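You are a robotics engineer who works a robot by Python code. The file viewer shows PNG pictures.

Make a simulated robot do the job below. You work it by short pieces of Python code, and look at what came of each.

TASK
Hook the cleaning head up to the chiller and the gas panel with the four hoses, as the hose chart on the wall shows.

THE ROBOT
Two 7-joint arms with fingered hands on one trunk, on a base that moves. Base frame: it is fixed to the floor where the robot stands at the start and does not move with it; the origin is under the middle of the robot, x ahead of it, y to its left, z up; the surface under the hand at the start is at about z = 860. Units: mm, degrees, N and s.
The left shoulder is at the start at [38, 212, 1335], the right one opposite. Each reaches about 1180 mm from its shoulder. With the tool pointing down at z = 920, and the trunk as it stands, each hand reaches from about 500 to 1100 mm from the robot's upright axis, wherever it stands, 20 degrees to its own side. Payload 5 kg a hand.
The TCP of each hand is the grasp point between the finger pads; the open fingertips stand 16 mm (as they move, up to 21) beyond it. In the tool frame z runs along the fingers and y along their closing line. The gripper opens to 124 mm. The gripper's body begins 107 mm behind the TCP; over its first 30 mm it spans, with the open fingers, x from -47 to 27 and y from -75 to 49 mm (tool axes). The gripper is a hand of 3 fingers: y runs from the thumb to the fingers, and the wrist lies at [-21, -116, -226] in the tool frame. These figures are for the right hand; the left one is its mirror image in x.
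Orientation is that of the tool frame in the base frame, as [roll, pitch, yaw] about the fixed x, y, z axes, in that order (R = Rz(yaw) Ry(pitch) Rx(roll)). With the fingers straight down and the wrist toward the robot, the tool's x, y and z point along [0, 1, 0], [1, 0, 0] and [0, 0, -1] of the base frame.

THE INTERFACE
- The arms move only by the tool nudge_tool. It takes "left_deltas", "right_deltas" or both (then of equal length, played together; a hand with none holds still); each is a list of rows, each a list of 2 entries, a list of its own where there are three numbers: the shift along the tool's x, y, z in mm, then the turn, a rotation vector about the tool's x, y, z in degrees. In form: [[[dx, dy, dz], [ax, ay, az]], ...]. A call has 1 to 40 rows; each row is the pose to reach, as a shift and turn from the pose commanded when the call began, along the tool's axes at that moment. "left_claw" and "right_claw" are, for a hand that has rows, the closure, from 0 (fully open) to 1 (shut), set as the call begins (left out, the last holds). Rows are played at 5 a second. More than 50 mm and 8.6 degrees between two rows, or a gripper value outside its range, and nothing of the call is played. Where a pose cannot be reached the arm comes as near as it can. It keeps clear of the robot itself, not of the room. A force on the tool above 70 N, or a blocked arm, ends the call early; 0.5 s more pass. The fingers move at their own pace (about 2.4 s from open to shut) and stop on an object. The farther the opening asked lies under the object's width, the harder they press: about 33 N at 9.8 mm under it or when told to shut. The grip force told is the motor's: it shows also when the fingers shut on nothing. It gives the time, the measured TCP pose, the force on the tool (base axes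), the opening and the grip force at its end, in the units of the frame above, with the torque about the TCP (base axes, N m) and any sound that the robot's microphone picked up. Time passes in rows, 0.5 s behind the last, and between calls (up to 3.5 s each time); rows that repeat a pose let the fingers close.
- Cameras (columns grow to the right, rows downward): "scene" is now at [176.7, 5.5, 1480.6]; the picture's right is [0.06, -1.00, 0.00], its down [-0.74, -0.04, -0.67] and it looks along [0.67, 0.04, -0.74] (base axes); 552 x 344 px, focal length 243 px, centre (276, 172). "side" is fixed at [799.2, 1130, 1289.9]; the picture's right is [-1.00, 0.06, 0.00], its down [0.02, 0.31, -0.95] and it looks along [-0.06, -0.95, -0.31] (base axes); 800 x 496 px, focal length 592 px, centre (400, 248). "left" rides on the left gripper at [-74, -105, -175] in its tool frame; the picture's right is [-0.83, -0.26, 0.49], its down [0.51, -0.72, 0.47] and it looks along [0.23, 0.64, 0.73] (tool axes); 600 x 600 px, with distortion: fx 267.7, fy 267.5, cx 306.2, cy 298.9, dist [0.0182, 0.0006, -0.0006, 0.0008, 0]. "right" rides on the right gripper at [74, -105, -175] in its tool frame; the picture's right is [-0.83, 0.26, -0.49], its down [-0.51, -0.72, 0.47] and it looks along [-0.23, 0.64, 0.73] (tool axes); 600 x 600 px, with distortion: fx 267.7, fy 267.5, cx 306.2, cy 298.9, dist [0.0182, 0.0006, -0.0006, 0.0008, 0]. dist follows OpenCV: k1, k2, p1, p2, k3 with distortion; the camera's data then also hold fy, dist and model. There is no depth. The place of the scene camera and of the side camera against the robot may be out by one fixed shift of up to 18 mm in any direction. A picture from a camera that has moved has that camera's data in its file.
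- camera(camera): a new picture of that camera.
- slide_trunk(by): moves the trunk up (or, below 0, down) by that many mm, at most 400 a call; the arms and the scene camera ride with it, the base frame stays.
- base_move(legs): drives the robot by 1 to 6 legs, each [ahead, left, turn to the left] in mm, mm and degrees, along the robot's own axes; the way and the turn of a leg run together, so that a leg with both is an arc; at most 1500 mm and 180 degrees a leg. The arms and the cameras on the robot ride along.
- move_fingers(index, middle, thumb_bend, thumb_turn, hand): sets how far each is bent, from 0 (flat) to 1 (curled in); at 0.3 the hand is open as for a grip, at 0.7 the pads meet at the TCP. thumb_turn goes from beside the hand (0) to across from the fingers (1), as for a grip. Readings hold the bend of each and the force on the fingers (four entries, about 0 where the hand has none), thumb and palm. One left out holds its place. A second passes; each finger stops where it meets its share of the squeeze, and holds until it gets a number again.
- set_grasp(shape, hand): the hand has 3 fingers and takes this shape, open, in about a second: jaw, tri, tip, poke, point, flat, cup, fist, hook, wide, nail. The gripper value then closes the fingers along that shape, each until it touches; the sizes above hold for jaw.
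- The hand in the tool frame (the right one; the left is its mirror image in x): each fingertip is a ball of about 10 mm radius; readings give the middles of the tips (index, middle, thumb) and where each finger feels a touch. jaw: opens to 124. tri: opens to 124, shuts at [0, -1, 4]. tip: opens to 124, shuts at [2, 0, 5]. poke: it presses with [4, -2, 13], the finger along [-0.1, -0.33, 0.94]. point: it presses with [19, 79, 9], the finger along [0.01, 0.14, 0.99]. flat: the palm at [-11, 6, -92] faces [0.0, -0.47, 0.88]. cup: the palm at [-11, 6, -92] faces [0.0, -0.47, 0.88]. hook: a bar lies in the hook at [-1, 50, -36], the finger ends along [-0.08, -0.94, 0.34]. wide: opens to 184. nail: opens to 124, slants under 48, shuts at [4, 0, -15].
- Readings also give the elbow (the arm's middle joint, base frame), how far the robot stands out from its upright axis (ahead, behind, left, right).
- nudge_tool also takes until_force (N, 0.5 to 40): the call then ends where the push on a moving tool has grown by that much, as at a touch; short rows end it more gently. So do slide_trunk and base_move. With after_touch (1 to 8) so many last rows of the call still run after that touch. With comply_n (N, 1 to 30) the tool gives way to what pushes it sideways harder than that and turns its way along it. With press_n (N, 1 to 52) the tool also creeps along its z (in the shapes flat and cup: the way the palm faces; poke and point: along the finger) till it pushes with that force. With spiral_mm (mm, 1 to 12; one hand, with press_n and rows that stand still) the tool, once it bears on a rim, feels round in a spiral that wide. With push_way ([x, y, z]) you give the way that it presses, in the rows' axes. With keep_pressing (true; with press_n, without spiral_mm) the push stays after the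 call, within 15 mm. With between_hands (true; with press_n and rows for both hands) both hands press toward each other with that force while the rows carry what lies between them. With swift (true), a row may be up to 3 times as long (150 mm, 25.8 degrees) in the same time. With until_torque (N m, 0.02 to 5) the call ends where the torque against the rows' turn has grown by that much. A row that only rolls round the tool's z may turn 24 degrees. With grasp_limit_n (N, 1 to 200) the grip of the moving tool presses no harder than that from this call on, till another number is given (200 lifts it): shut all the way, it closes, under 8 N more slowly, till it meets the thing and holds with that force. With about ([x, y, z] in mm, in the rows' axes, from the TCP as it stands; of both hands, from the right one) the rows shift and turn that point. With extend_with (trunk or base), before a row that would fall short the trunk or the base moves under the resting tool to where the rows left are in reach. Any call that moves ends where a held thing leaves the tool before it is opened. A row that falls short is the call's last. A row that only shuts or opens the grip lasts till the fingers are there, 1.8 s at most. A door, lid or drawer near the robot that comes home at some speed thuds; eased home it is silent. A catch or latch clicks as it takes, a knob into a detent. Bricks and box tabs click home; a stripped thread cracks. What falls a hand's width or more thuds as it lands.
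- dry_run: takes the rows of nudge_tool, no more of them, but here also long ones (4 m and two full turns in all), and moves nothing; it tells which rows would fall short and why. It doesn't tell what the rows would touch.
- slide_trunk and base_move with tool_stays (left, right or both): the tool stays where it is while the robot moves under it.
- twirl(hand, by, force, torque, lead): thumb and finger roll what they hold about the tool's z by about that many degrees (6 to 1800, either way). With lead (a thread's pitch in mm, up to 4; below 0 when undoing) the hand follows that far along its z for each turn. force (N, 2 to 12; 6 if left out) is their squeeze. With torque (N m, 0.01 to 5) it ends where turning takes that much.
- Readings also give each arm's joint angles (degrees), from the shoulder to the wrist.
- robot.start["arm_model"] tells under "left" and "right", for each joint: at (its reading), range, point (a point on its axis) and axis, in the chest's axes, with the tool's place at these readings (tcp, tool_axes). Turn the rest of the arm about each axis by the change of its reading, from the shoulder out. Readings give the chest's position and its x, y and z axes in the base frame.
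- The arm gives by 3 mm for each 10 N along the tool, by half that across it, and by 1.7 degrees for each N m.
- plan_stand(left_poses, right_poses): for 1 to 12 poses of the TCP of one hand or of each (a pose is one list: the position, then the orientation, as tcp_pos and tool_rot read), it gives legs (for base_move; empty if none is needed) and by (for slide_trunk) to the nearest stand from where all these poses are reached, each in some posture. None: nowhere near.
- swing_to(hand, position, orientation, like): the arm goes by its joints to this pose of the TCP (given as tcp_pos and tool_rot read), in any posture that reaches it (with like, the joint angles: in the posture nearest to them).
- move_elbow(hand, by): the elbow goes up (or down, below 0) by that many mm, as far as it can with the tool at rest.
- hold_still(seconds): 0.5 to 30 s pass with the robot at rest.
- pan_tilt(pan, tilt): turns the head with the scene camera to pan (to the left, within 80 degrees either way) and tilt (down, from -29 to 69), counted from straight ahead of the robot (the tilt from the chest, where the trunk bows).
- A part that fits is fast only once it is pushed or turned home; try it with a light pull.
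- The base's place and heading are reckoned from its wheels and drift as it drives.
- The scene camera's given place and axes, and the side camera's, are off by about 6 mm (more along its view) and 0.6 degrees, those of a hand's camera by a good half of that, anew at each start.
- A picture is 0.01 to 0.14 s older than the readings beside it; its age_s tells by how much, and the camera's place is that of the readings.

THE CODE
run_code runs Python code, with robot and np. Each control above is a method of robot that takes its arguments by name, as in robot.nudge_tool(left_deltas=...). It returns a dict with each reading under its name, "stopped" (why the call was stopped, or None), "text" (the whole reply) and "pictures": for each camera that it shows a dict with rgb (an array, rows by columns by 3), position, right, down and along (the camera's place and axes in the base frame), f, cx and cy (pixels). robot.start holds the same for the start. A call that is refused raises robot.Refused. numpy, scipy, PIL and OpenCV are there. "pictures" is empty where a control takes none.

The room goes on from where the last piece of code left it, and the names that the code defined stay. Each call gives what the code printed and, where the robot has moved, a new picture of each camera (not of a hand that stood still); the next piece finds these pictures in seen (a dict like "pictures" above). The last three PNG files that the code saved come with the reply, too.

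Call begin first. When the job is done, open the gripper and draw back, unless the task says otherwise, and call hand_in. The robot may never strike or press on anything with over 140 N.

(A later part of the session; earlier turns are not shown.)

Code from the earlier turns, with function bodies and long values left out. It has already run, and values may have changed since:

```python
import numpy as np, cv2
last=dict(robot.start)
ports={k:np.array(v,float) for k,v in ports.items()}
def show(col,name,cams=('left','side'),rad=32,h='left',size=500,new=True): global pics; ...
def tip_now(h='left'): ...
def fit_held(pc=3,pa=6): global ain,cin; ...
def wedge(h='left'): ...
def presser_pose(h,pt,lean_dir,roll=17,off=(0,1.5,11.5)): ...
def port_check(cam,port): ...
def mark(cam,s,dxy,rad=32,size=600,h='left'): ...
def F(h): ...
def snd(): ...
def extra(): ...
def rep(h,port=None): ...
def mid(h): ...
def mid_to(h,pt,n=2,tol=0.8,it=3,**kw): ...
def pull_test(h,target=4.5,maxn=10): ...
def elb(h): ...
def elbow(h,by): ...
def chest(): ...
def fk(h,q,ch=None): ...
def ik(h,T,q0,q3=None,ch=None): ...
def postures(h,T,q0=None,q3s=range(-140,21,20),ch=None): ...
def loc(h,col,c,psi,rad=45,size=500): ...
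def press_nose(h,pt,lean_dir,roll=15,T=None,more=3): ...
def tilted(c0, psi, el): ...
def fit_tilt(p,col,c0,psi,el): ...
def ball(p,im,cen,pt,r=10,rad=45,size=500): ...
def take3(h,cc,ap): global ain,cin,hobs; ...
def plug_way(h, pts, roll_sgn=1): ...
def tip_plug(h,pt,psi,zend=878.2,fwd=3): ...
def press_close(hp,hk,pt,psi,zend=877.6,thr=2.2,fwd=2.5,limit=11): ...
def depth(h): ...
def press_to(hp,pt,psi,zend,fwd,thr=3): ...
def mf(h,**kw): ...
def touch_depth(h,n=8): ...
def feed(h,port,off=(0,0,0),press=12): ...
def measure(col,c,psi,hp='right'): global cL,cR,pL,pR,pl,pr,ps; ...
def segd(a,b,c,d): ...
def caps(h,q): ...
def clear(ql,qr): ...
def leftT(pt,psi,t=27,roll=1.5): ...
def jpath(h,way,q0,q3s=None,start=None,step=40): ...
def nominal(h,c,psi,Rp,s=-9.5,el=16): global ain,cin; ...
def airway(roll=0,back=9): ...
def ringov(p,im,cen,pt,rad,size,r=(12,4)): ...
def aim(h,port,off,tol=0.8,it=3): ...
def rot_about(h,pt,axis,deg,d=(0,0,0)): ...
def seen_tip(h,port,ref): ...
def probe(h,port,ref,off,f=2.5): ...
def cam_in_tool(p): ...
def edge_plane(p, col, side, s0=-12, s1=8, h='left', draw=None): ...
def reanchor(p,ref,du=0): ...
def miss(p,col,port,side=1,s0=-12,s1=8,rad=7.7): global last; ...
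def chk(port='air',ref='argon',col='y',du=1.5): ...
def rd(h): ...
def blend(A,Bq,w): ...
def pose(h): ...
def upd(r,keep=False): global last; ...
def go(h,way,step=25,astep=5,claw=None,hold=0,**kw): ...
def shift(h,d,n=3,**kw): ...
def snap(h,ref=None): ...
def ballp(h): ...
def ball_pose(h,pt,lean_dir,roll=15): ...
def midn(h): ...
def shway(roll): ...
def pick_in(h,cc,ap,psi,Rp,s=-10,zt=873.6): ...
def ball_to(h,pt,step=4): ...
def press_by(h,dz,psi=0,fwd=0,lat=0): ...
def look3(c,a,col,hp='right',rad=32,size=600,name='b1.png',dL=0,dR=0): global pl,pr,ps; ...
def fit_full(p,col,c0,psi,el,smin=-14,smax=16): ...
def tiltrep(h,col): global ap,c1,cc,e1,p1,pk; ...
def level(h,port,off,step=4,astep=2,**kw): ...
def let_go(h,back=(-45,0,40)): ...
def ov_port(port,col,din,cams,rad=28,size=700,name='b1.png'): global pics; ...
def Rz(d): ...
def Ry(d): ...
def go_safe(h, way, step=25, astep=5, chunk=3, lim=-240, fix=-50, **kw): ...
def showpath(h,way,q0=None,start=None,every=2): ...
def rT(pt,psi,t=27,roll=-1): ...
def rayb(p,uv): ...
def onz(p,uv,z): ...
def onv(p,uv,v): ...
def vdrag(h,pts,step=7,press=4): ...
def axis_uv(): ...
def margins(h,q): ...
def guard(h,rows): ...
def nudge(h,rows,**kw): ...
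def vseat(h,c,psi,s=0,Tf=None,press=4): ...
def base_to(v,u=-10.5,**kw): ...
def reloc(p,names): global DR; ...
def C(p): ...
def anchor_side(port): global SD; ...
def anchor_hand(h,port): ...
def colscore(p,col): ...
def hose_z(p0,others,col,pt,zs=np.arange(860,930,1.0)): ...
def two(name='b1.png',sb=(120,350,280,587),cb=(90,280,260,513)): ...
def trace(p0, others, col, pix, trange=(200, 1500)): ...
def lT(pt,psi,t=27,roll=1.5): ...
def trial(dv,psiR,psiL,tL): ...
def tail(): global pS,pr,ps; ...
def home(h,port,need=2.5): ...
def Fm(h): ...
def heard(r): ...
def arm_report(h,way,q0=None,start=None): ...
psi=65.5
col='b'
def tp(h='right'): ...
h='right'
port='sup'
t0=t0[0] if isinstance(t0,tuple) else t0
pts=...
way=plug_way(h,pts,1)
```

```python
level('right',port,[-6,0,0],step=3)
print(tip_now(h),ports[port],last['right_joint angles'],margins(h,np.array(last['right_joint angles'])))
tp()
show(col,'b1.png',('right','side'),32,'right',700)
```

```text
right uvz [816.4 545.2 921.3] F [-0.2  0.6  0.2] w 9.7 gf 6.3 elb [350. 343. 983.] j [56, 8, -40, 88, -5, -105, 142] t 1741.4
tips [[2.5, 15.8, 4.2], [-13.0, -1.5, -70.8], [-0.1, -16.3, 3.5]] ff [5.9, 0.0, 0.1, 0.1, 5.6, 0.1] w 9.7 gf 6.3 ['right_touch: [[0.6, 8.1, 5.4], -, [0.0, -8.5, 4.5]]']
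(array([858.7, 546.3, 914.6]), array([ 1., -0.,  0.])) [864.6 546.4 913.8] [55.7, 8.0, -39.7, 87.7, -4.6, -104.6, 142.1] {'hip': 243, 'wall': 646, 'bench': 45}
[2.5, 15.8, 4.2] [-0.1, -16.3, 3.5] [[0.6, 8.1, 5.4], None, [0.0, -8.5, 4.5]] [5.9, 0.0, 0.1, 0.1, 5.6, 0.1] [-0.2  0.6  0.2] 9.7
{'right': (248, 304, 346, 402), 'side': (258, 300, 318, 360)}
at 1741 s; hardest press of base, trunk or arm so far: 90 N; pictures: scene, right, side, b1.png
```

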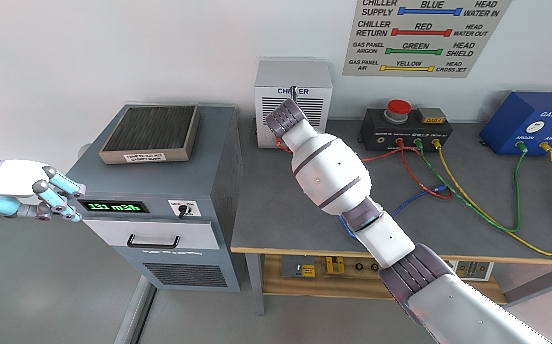

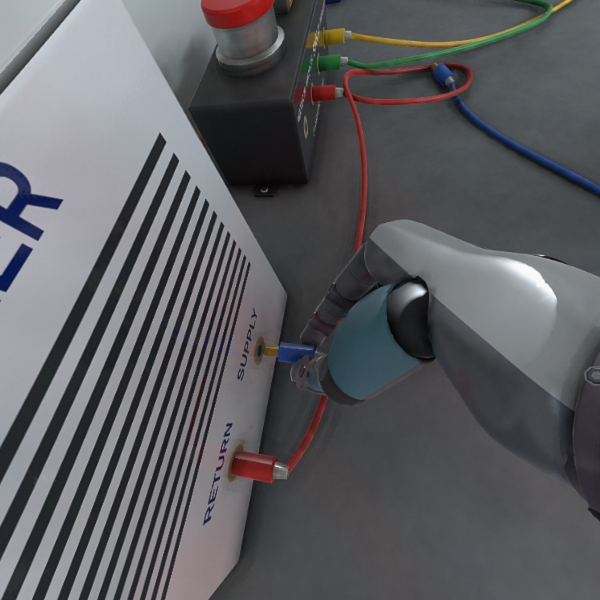

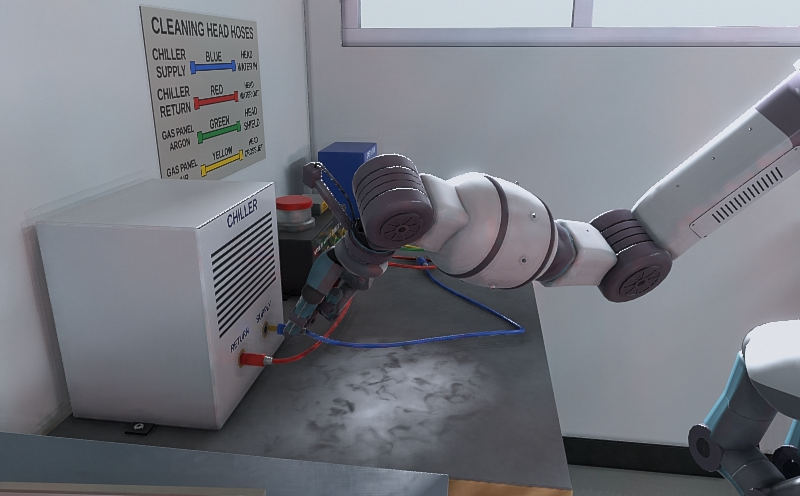

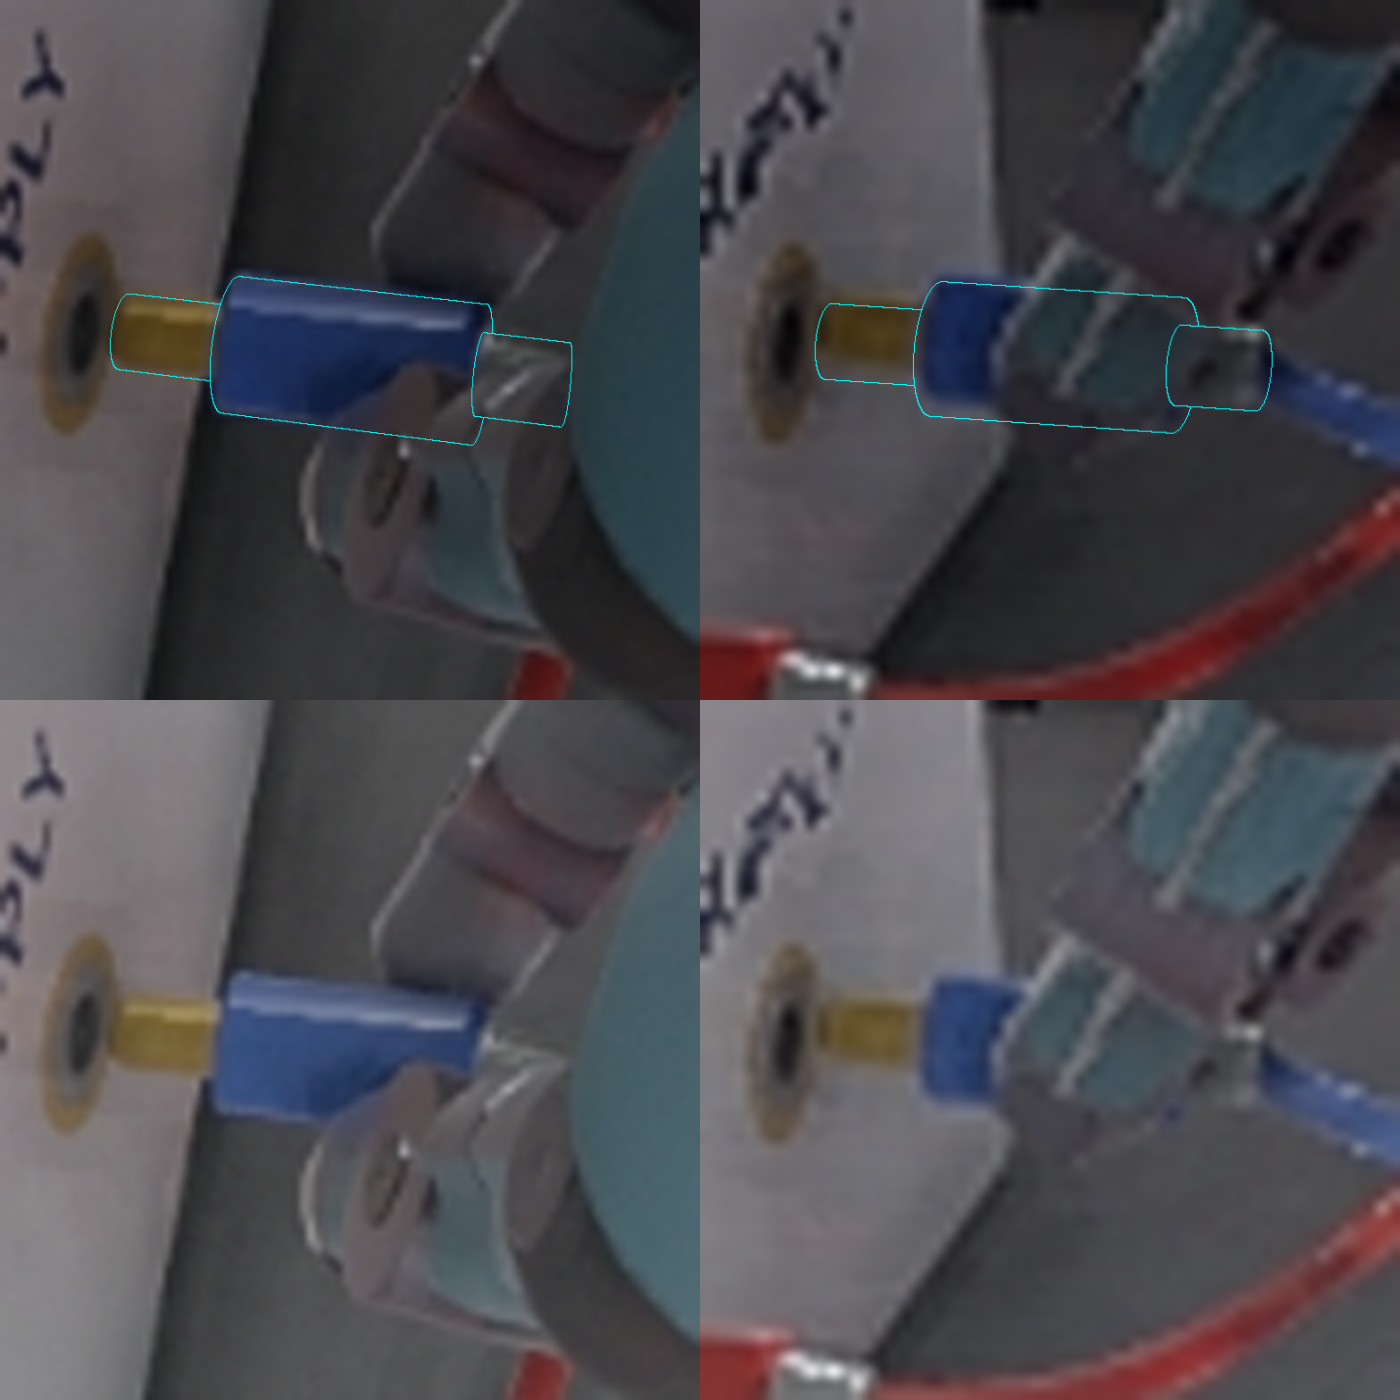

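```python
shift(h,[3,0,-1.7],n=3)
print(tip_now(h)[0]-ports[port],F(h))
show(col,'b2.png',('right','side'),32,'right',700)
r=shift(h,[0,0,0],n=7,press_n=5,way=[1,0,0])
print(tip_now(h)[0]-ports[port],F(h),heard(r)); tp()
show(col,'b1.png',('right','side'),32,'right',700)
```

```text
[-2.4  0.1 -0.8] [-0.1  0.4 -0.4]
{'right': (248, 304, 346, 402), 'side': (256, 301, 316, 361)}
[ 5.5 -1.6 -1.5] [-2.6 -0.2 -0.2] []
[2.8, 14.3, 4.5] [-1.1, -15.9, 3.2] [[1.9, 8.2, 5.3], None, [0.8, -8.1, 4.8]] [12.2, 0.1, 0.0, 0.1, 12.1, 0.0] [-2.6 -0.2 -0.2] 9.8
{'right': (248, 304, 346, 402), 'side': (251, 301, 311, 361)}
at 1744 s; hardest press of base, trunk or arm so far: 90 N; pictures: scene, right, side, b2.png, b1.png
```

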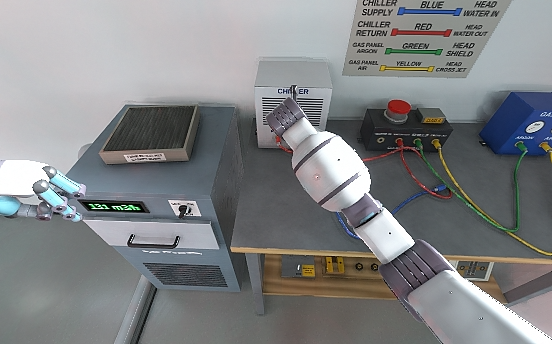

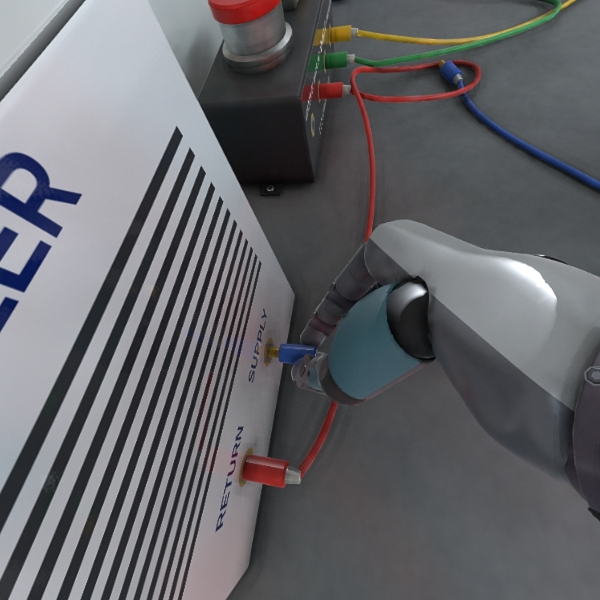

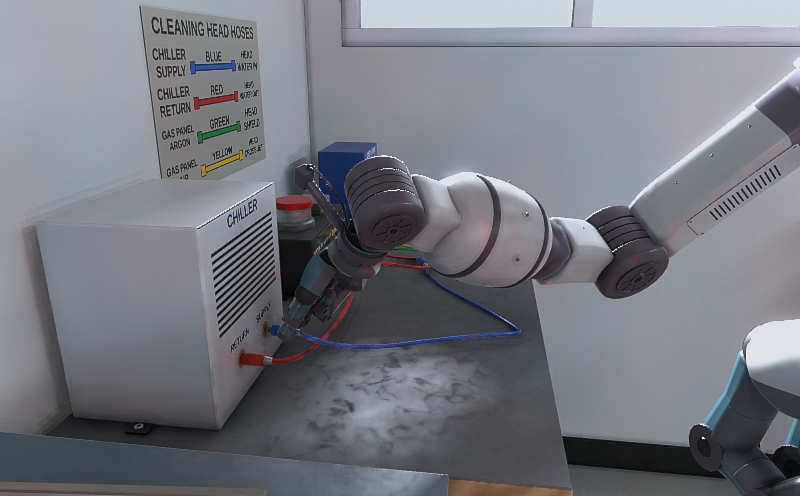

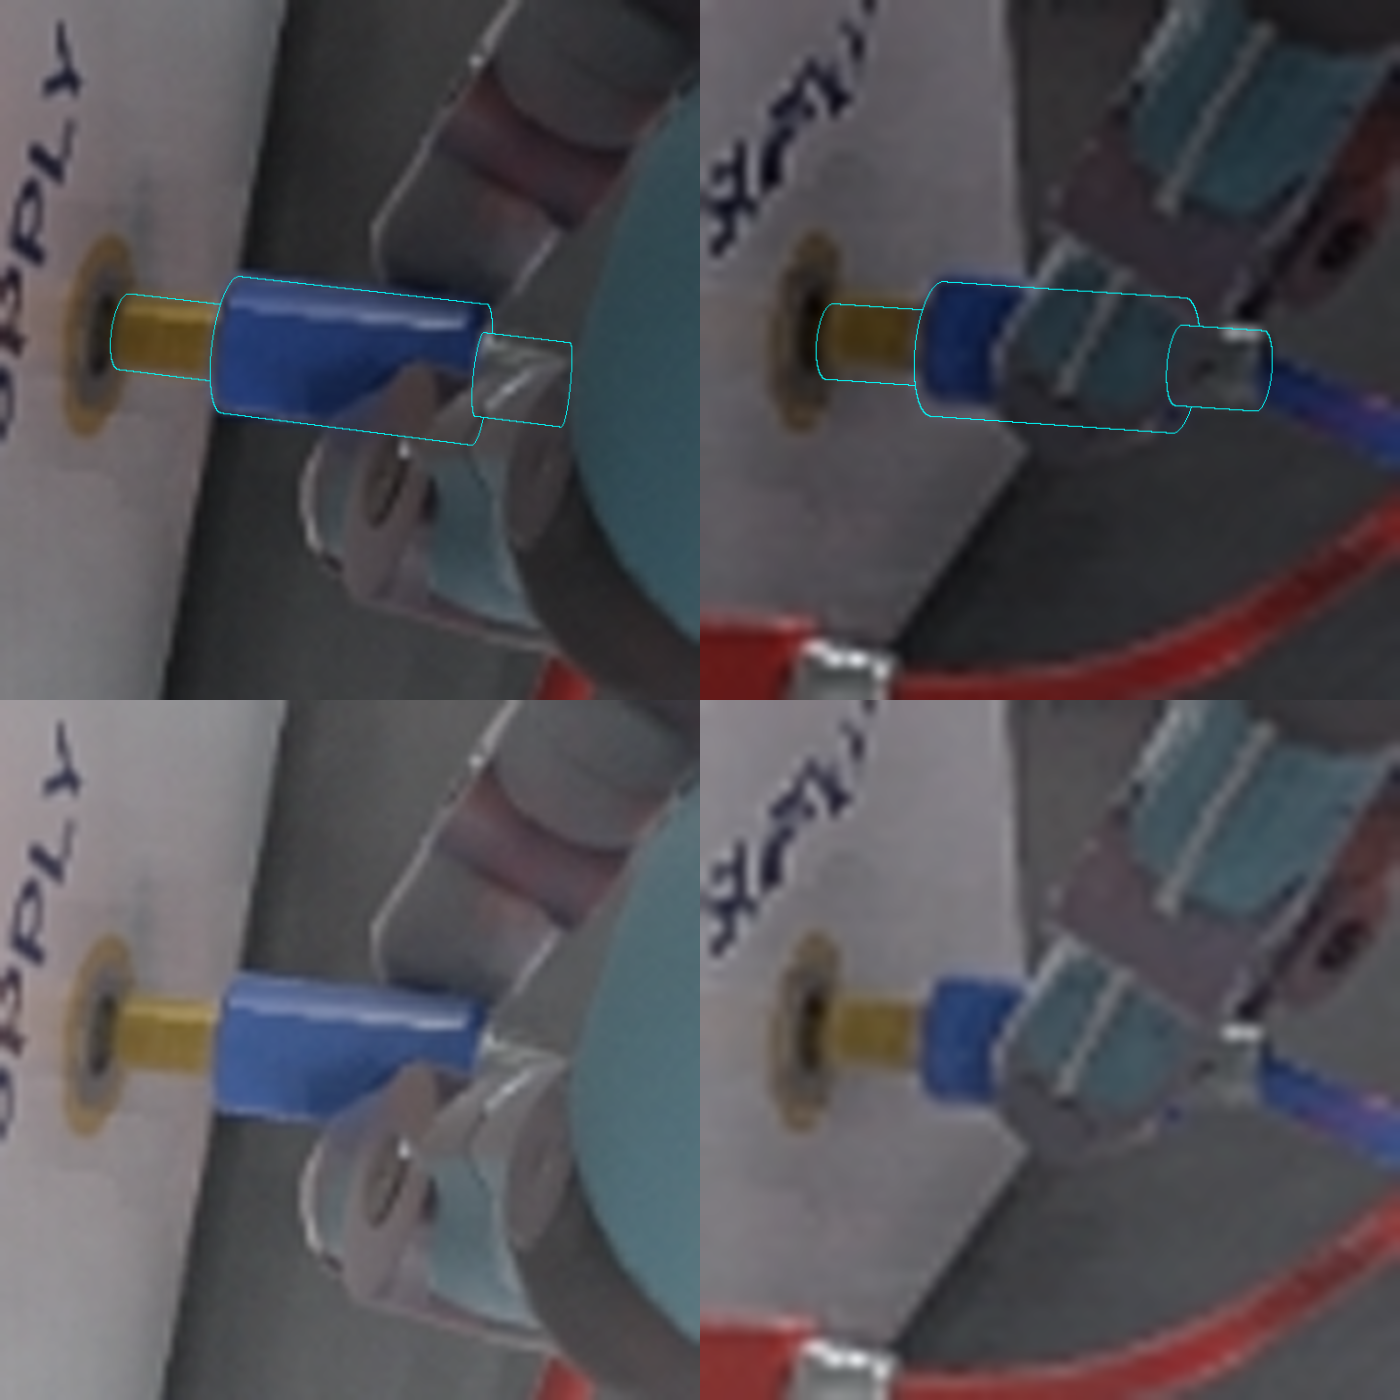

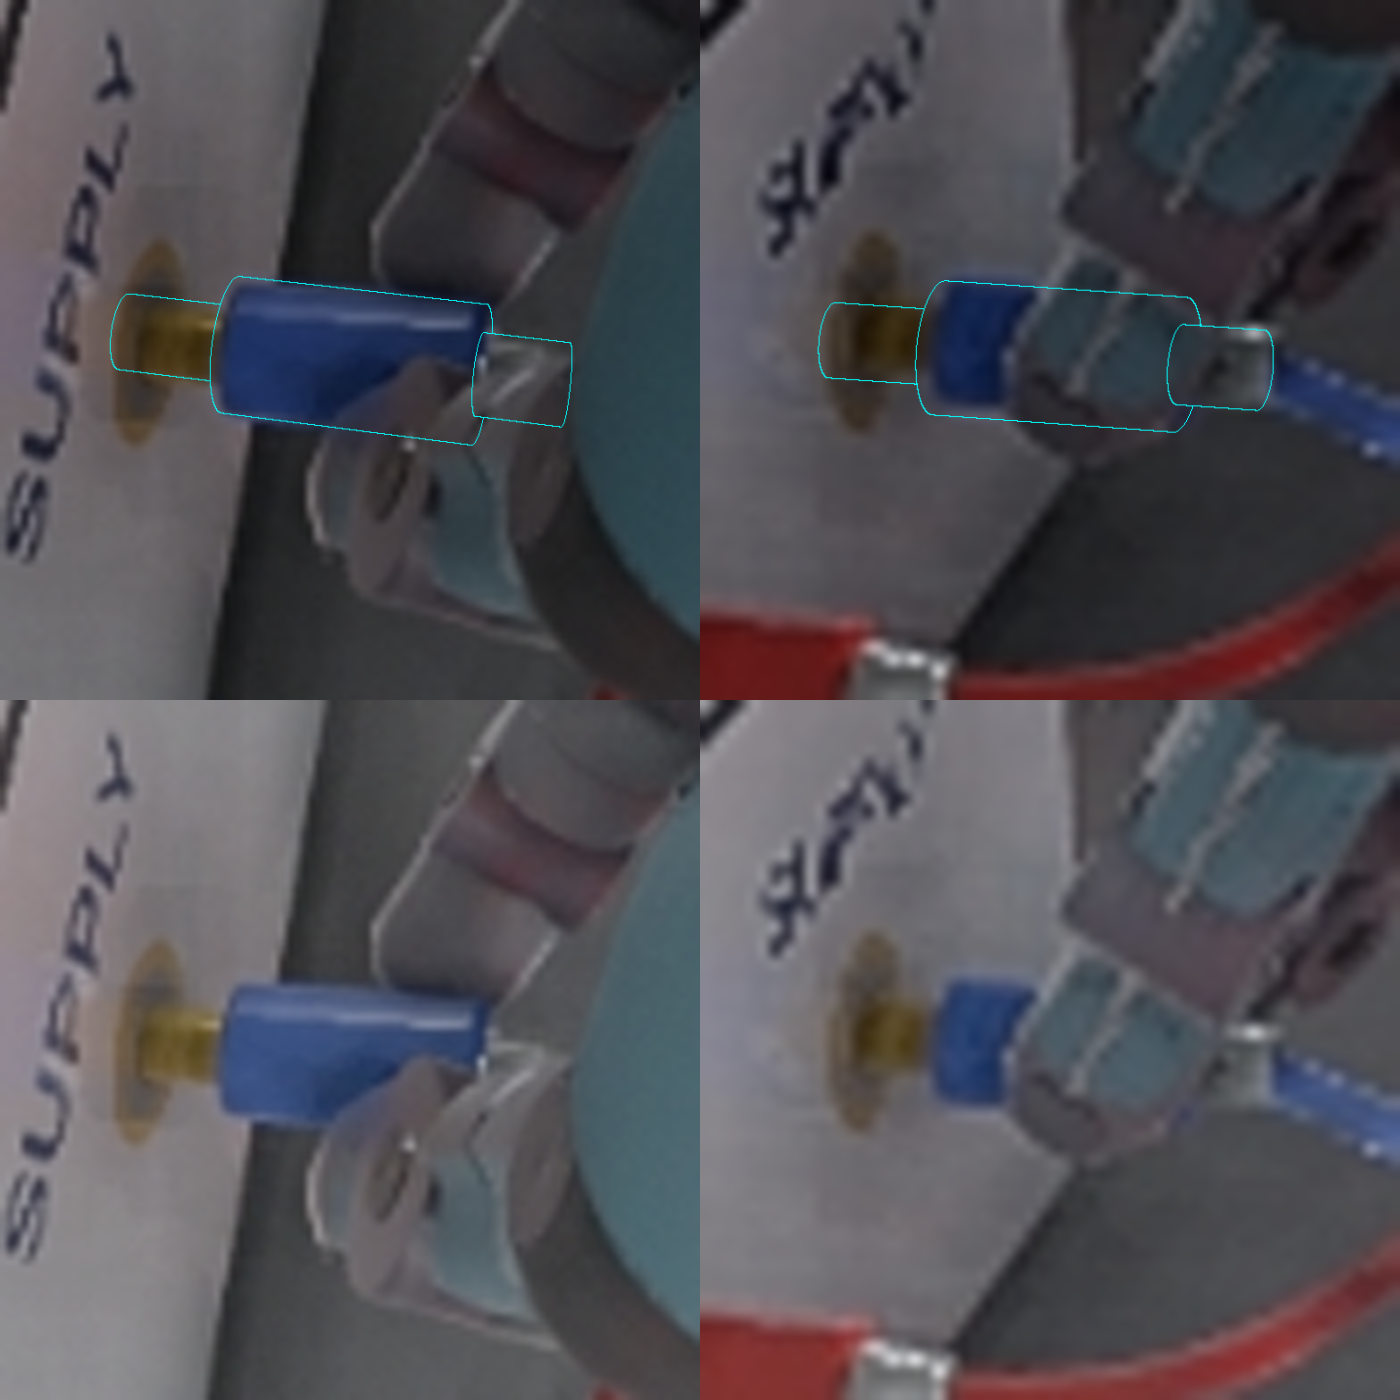

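```python
shift(h,[0,1.5,0.3],n=2)
r=shift(h,[0,0,0],n=7,press_n=6,way=[1,0.12,0.03])
print(tip_now(h)[0]-ports[port],F(h),heard(r)); tp()
show(col,'b1.png',('right','side'),32,'right',700)
```

```text
[ 5.7  0.7 -1.6] [-4.9 -1.3 -1.2] []
[2.8, 14.3, 4.5] [0.1, -16.0, 2.8] [[3.0, 7.4, 5.9], None, [0.0, -8.2, 3.8]] [13.2, 0.1, 0.0, 0.1, 12.0, 0.0] [-4.9 -1.3 -1.2] 11.5
{'right': (248, 304, 346, 402), 'side': (250, 301, 310, 361)}
at 1747 s; hardest press of base, trunk or arm so far: 90 N; pictures: scene, side, b1.png
```

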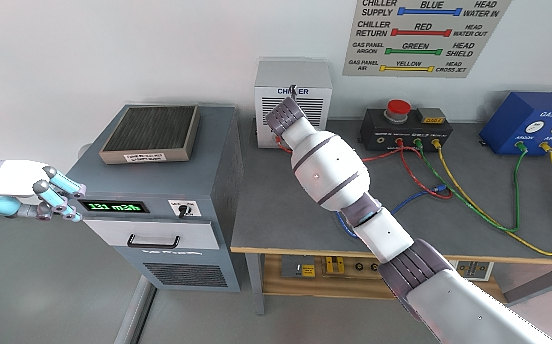

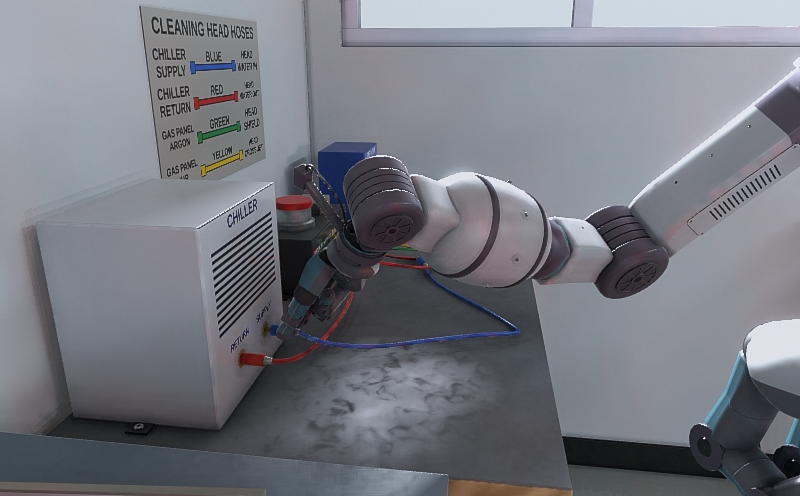

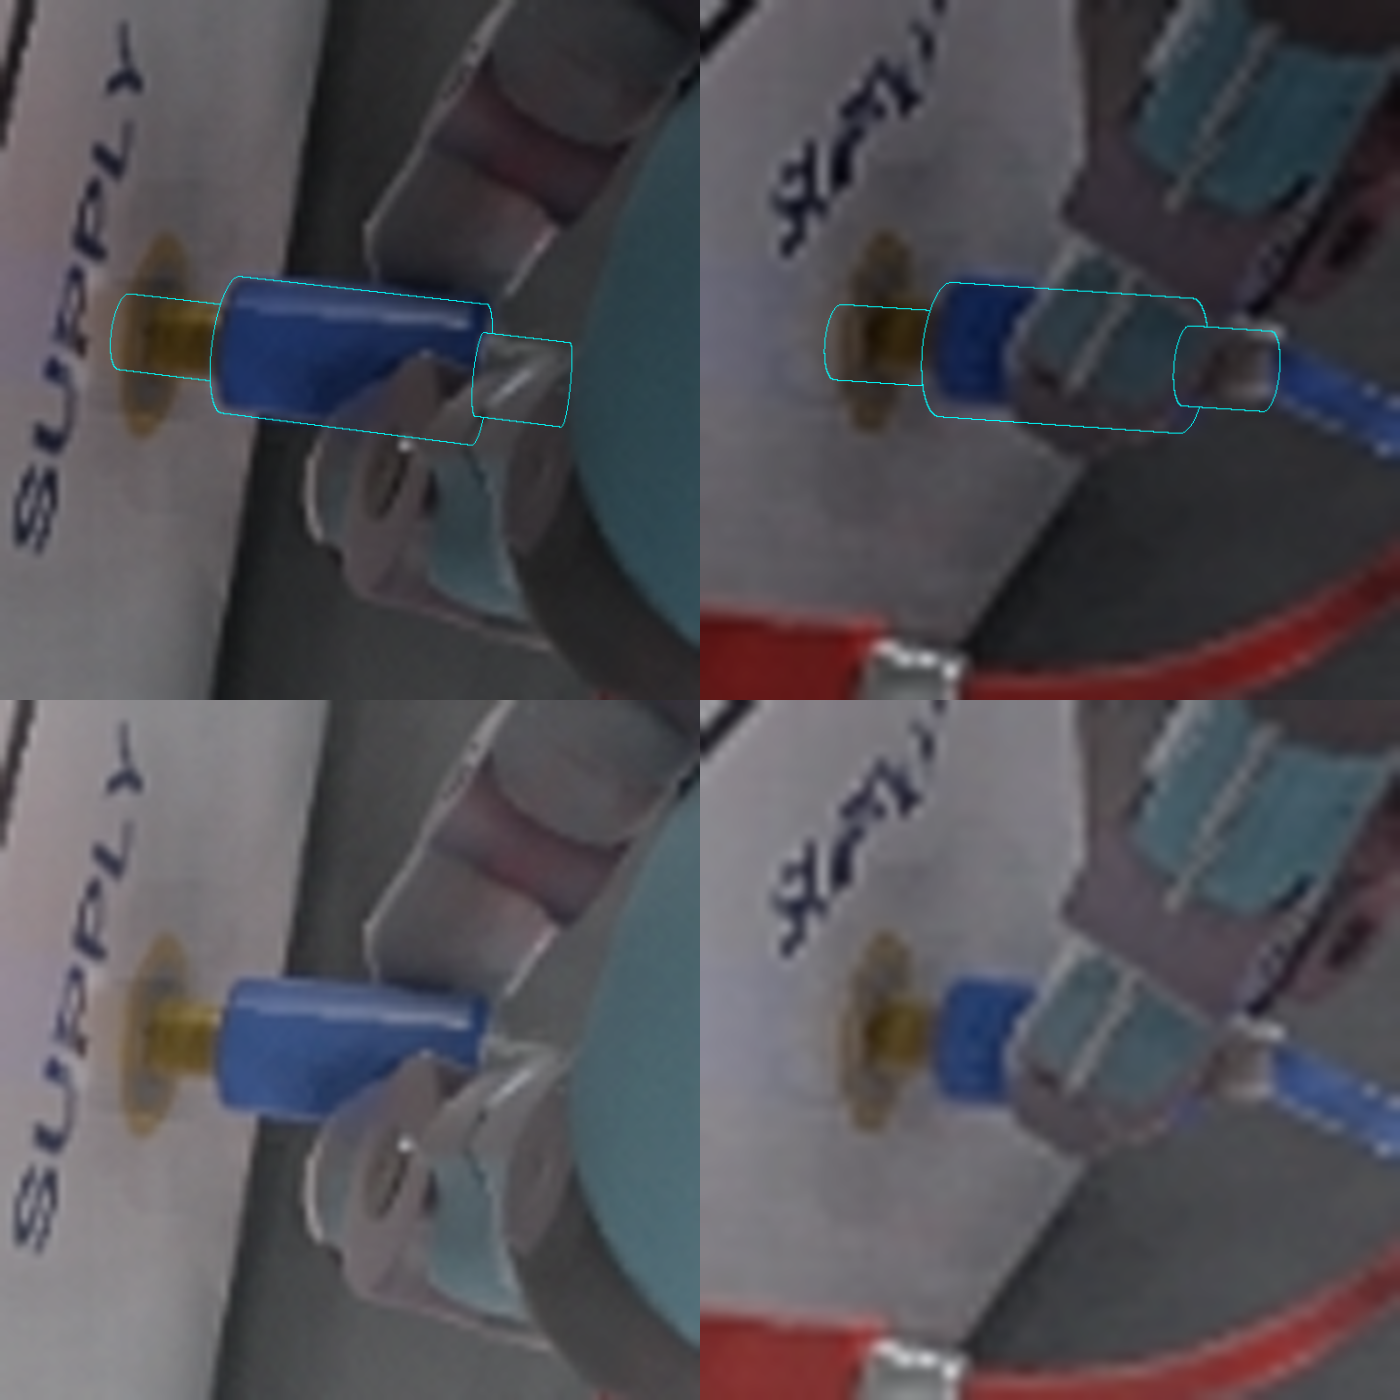

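```python
r=shift(h,[0,0,0],n=7,press_n=11,way=[1,0.1,0])
print(tip_now(h)[0]-ports[port],F(h),heard(r)); tp()
r=shift(h,[0,0,0],n=9,press_n=11,way=[1,0.1,0],claw=1.0,grasp_limit_n=200)
print(tip_now(h)[0]-ports[port],F(h),heard(r)); tp()
show(col,'b1.png',('right','side'),32,'right',700)
```

```text
[ 9.8  0.2 -1.3] [-8.8 -1.2 -0.4] []
[2.8, 14.3, 4.5] [0.1, -16.0, 2.8] [[2.2, 7.6, 6.2], None, [0.2, -8.1, 4.6]] [13.2, 0.0, 0.0, 0.1, 12.0, 0.0] [-8.8 -1.2 -0.4] 11.5
[10.3  0.7 -0.9] [-10.3  -0.5  -0.3] []
[2.8, 14.3, 4.5] [-0.2, -14.1, 2.6] [[0.3, 8.0, 6.1], None, [0.4, -7.5, 4.7]] [29.5, 0.0, 0.0, 0.0, 29.2, 0.0] [-10.3  -0.5  -0.3] 10.1
{'right': (248, 304, 346, 402), 'side': (247, 300, 307, 360)}
at 1751 s; hardest press of base, trunk or arm so far: 90 N; pictures: scene, right, side, b1.png
```

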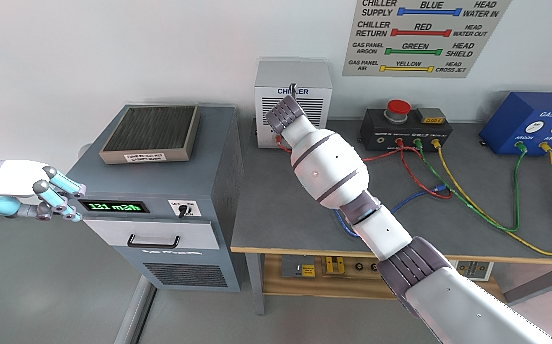

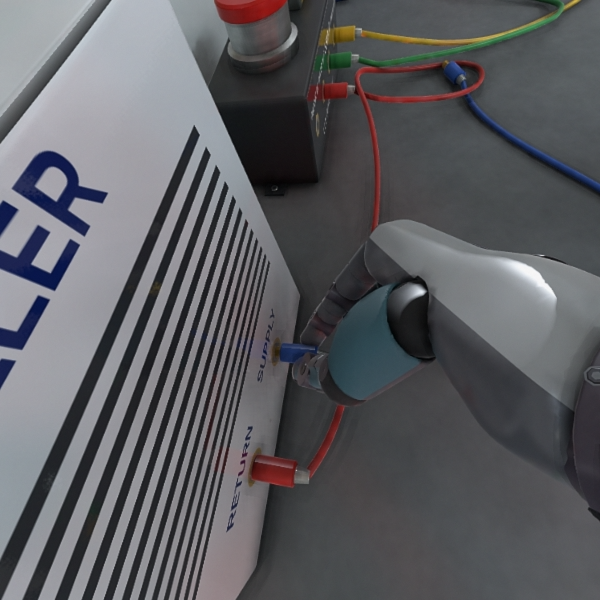

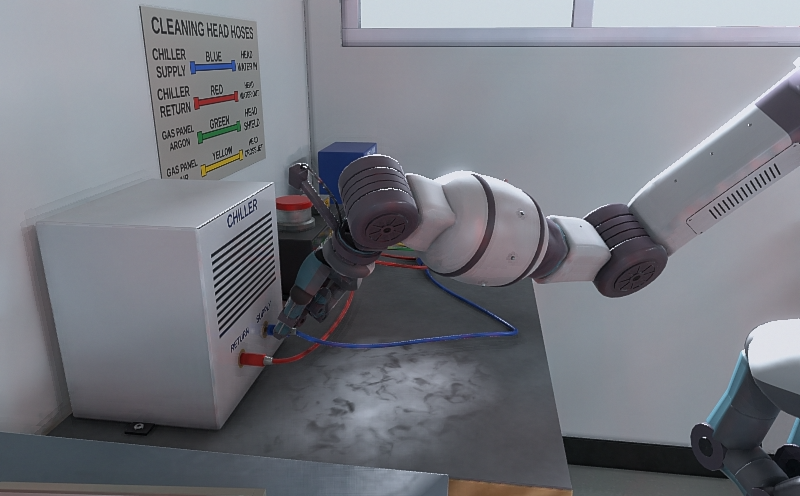

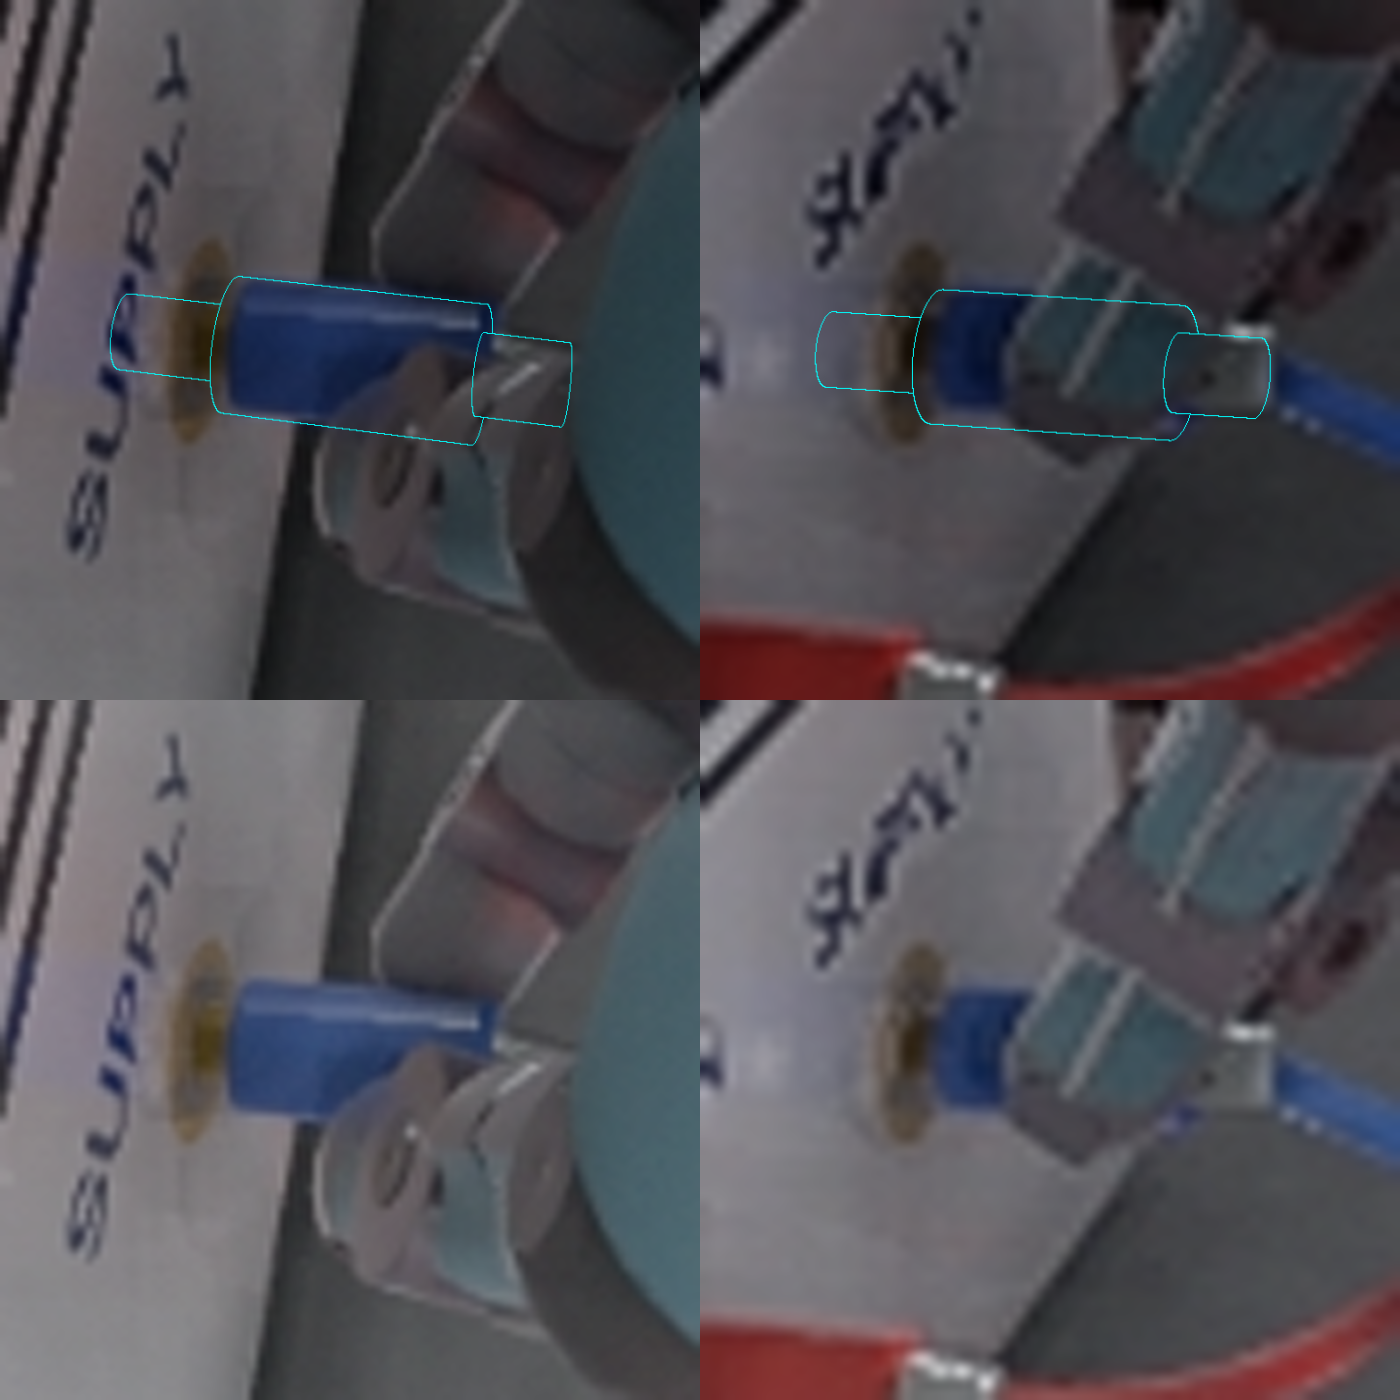

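```python
r=shift(h,[0,0,0],n=10,press_n=28,way=[1,0.2,0])
print(tip_now(h)[0]-ports[port],F(h),heard(r)); tp()
ov_port(port,col,13.5,('right','side'))
```

```text
[20.5  1.8  2. ] [-23.8  -5.    3.6] ['heard: snap']
[3.6, 14.8, 5.0] [-4.7, -13.8, 2.2] [[1.2, 9.1, 5.5], None, [-5.3, -5.2, 2.9]] [34.9, 0.0, 0.1, 0.0, 31.2, 0.1] [-23.8  -5.    3.6] 9.9
at 1754 s; hardest press of base, trunk or arm so far: 90 N; pictures: scene, right, side, b1.png
```

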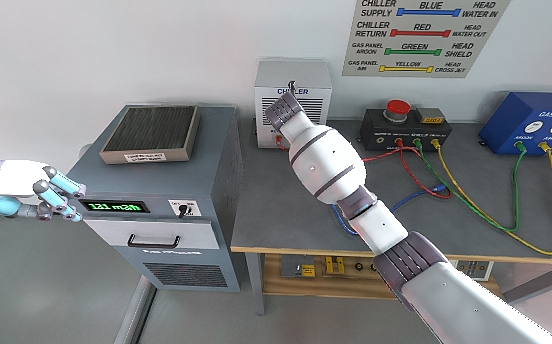

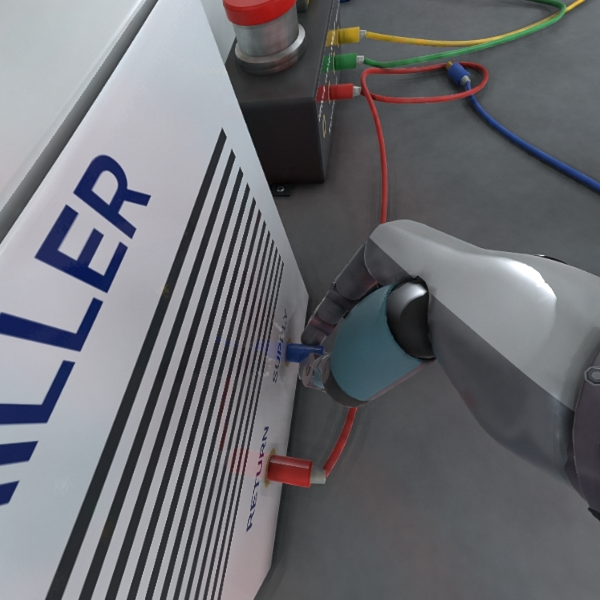

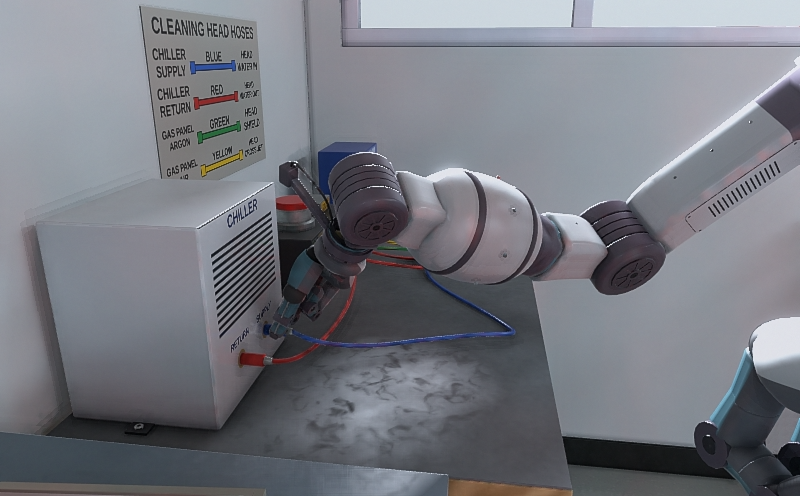

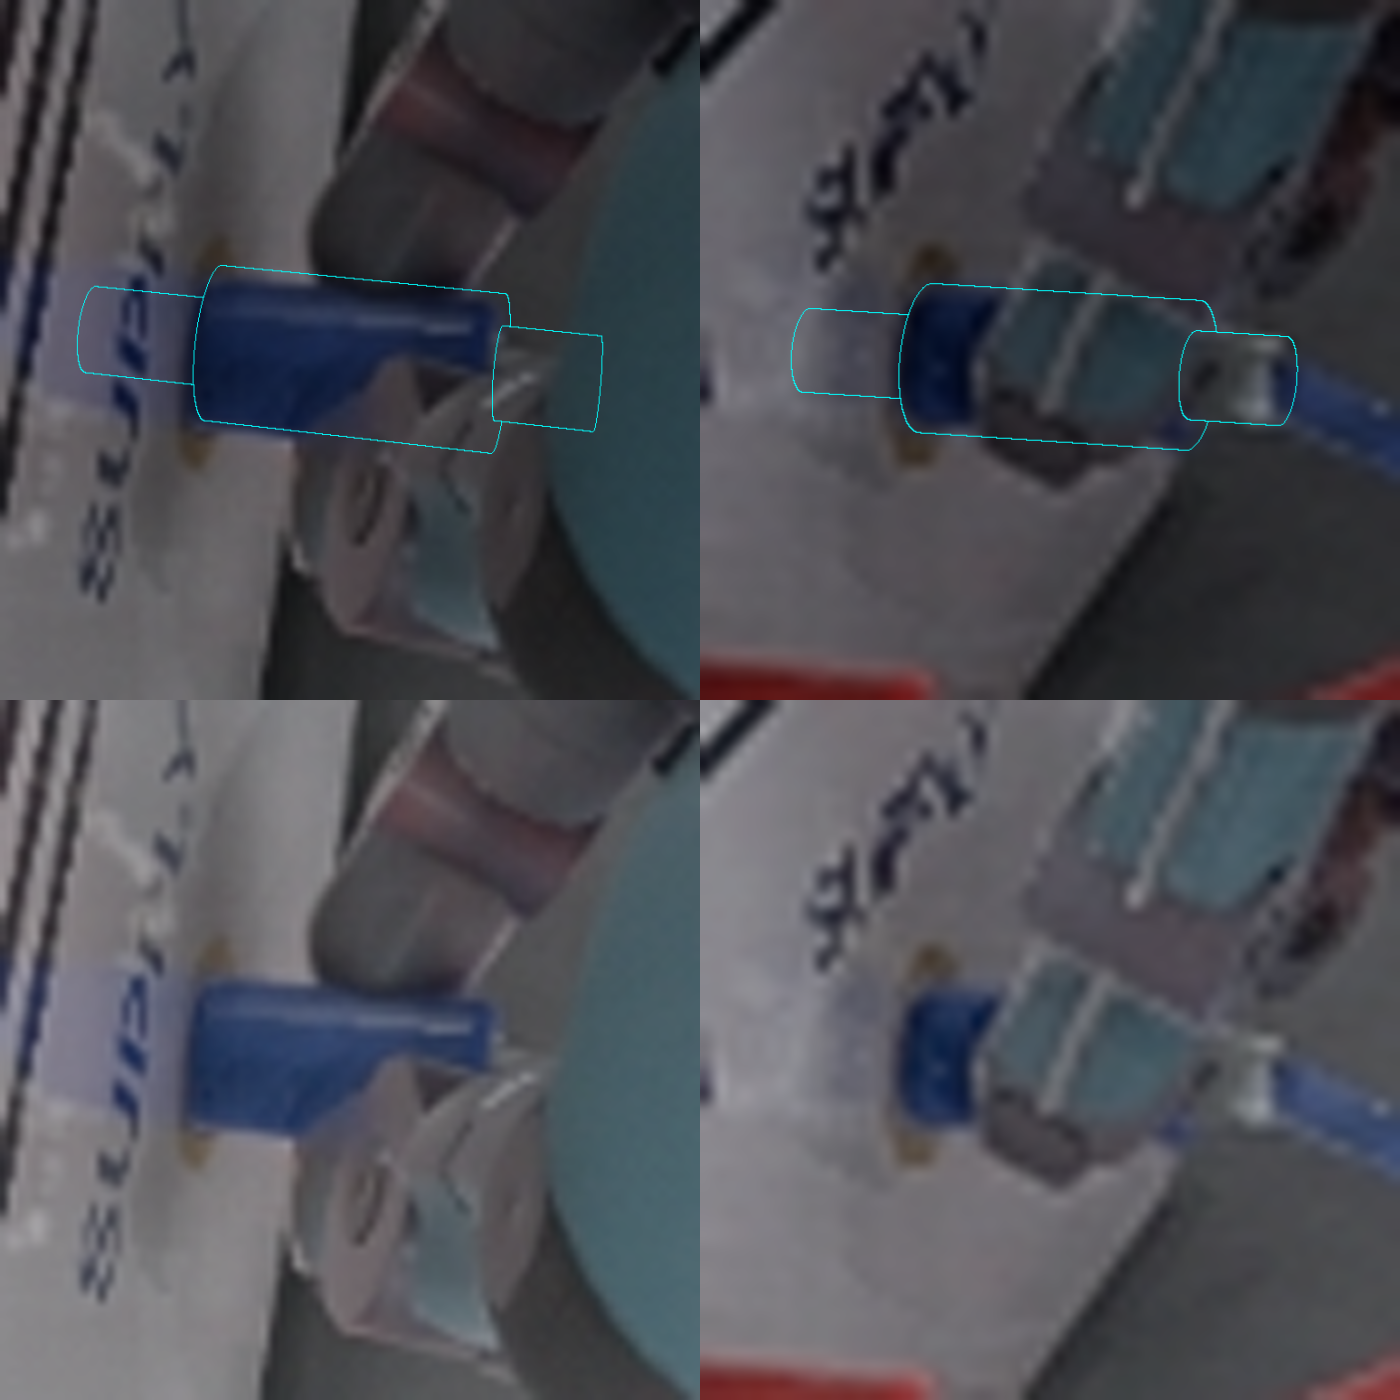

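```python
r=shift(h,[-4,-2.5,0],n=3); print(mid(h),F(h))
pull_test(h)
ov_port(port,col,13.5,('right','side'),name='b2.png')
let_go(h)
ov_port(port,col,13.5,('right','side'))
```

```text
[843.  547.8 919.4] [-15.   -2.3   4.3]
 pull F [-2.6 -1.5  2.9] mid [843.  547.6 918.4] ['hardest press of base, trunk or arm so far: 90 N']
 pull F [ 2.8 -1.1  1.6] mid [840.4 547.5 918.5] ['hardest press of base, trunk or arm so far: 90 N']
 pull F [ 7.2 -1.4  1.8] mid [842.2 547.6 919.5] ['hardest press of base, trunk or arm so far: 90 N']
tcp [838.9 547.4 920.2] tip  F [0.1 0.8 0.4] T [-0.  0.  0.] ff [0.1, 0.0, 0.0, 0.0, 0.0, 0.0] w 28.7 t 1757.8 ['hardest press of base, trunk or arm so far: 90 N']
tcp [789.6 537.9 988.6] tip  F [-0.3  0.1  0.9] T [ 0. -0. -0.] ff [0.0, 0.1, 0.0, 0.0, 0.0, 0.0] w 28.7 t 1760.6 ['hardest press of base, trunk or arm so far: 90 N']
at 1761 s; hardest press of base, trunk or arm so far: 90 N; pictures: scene, right, side, b2.png, b1.png
```

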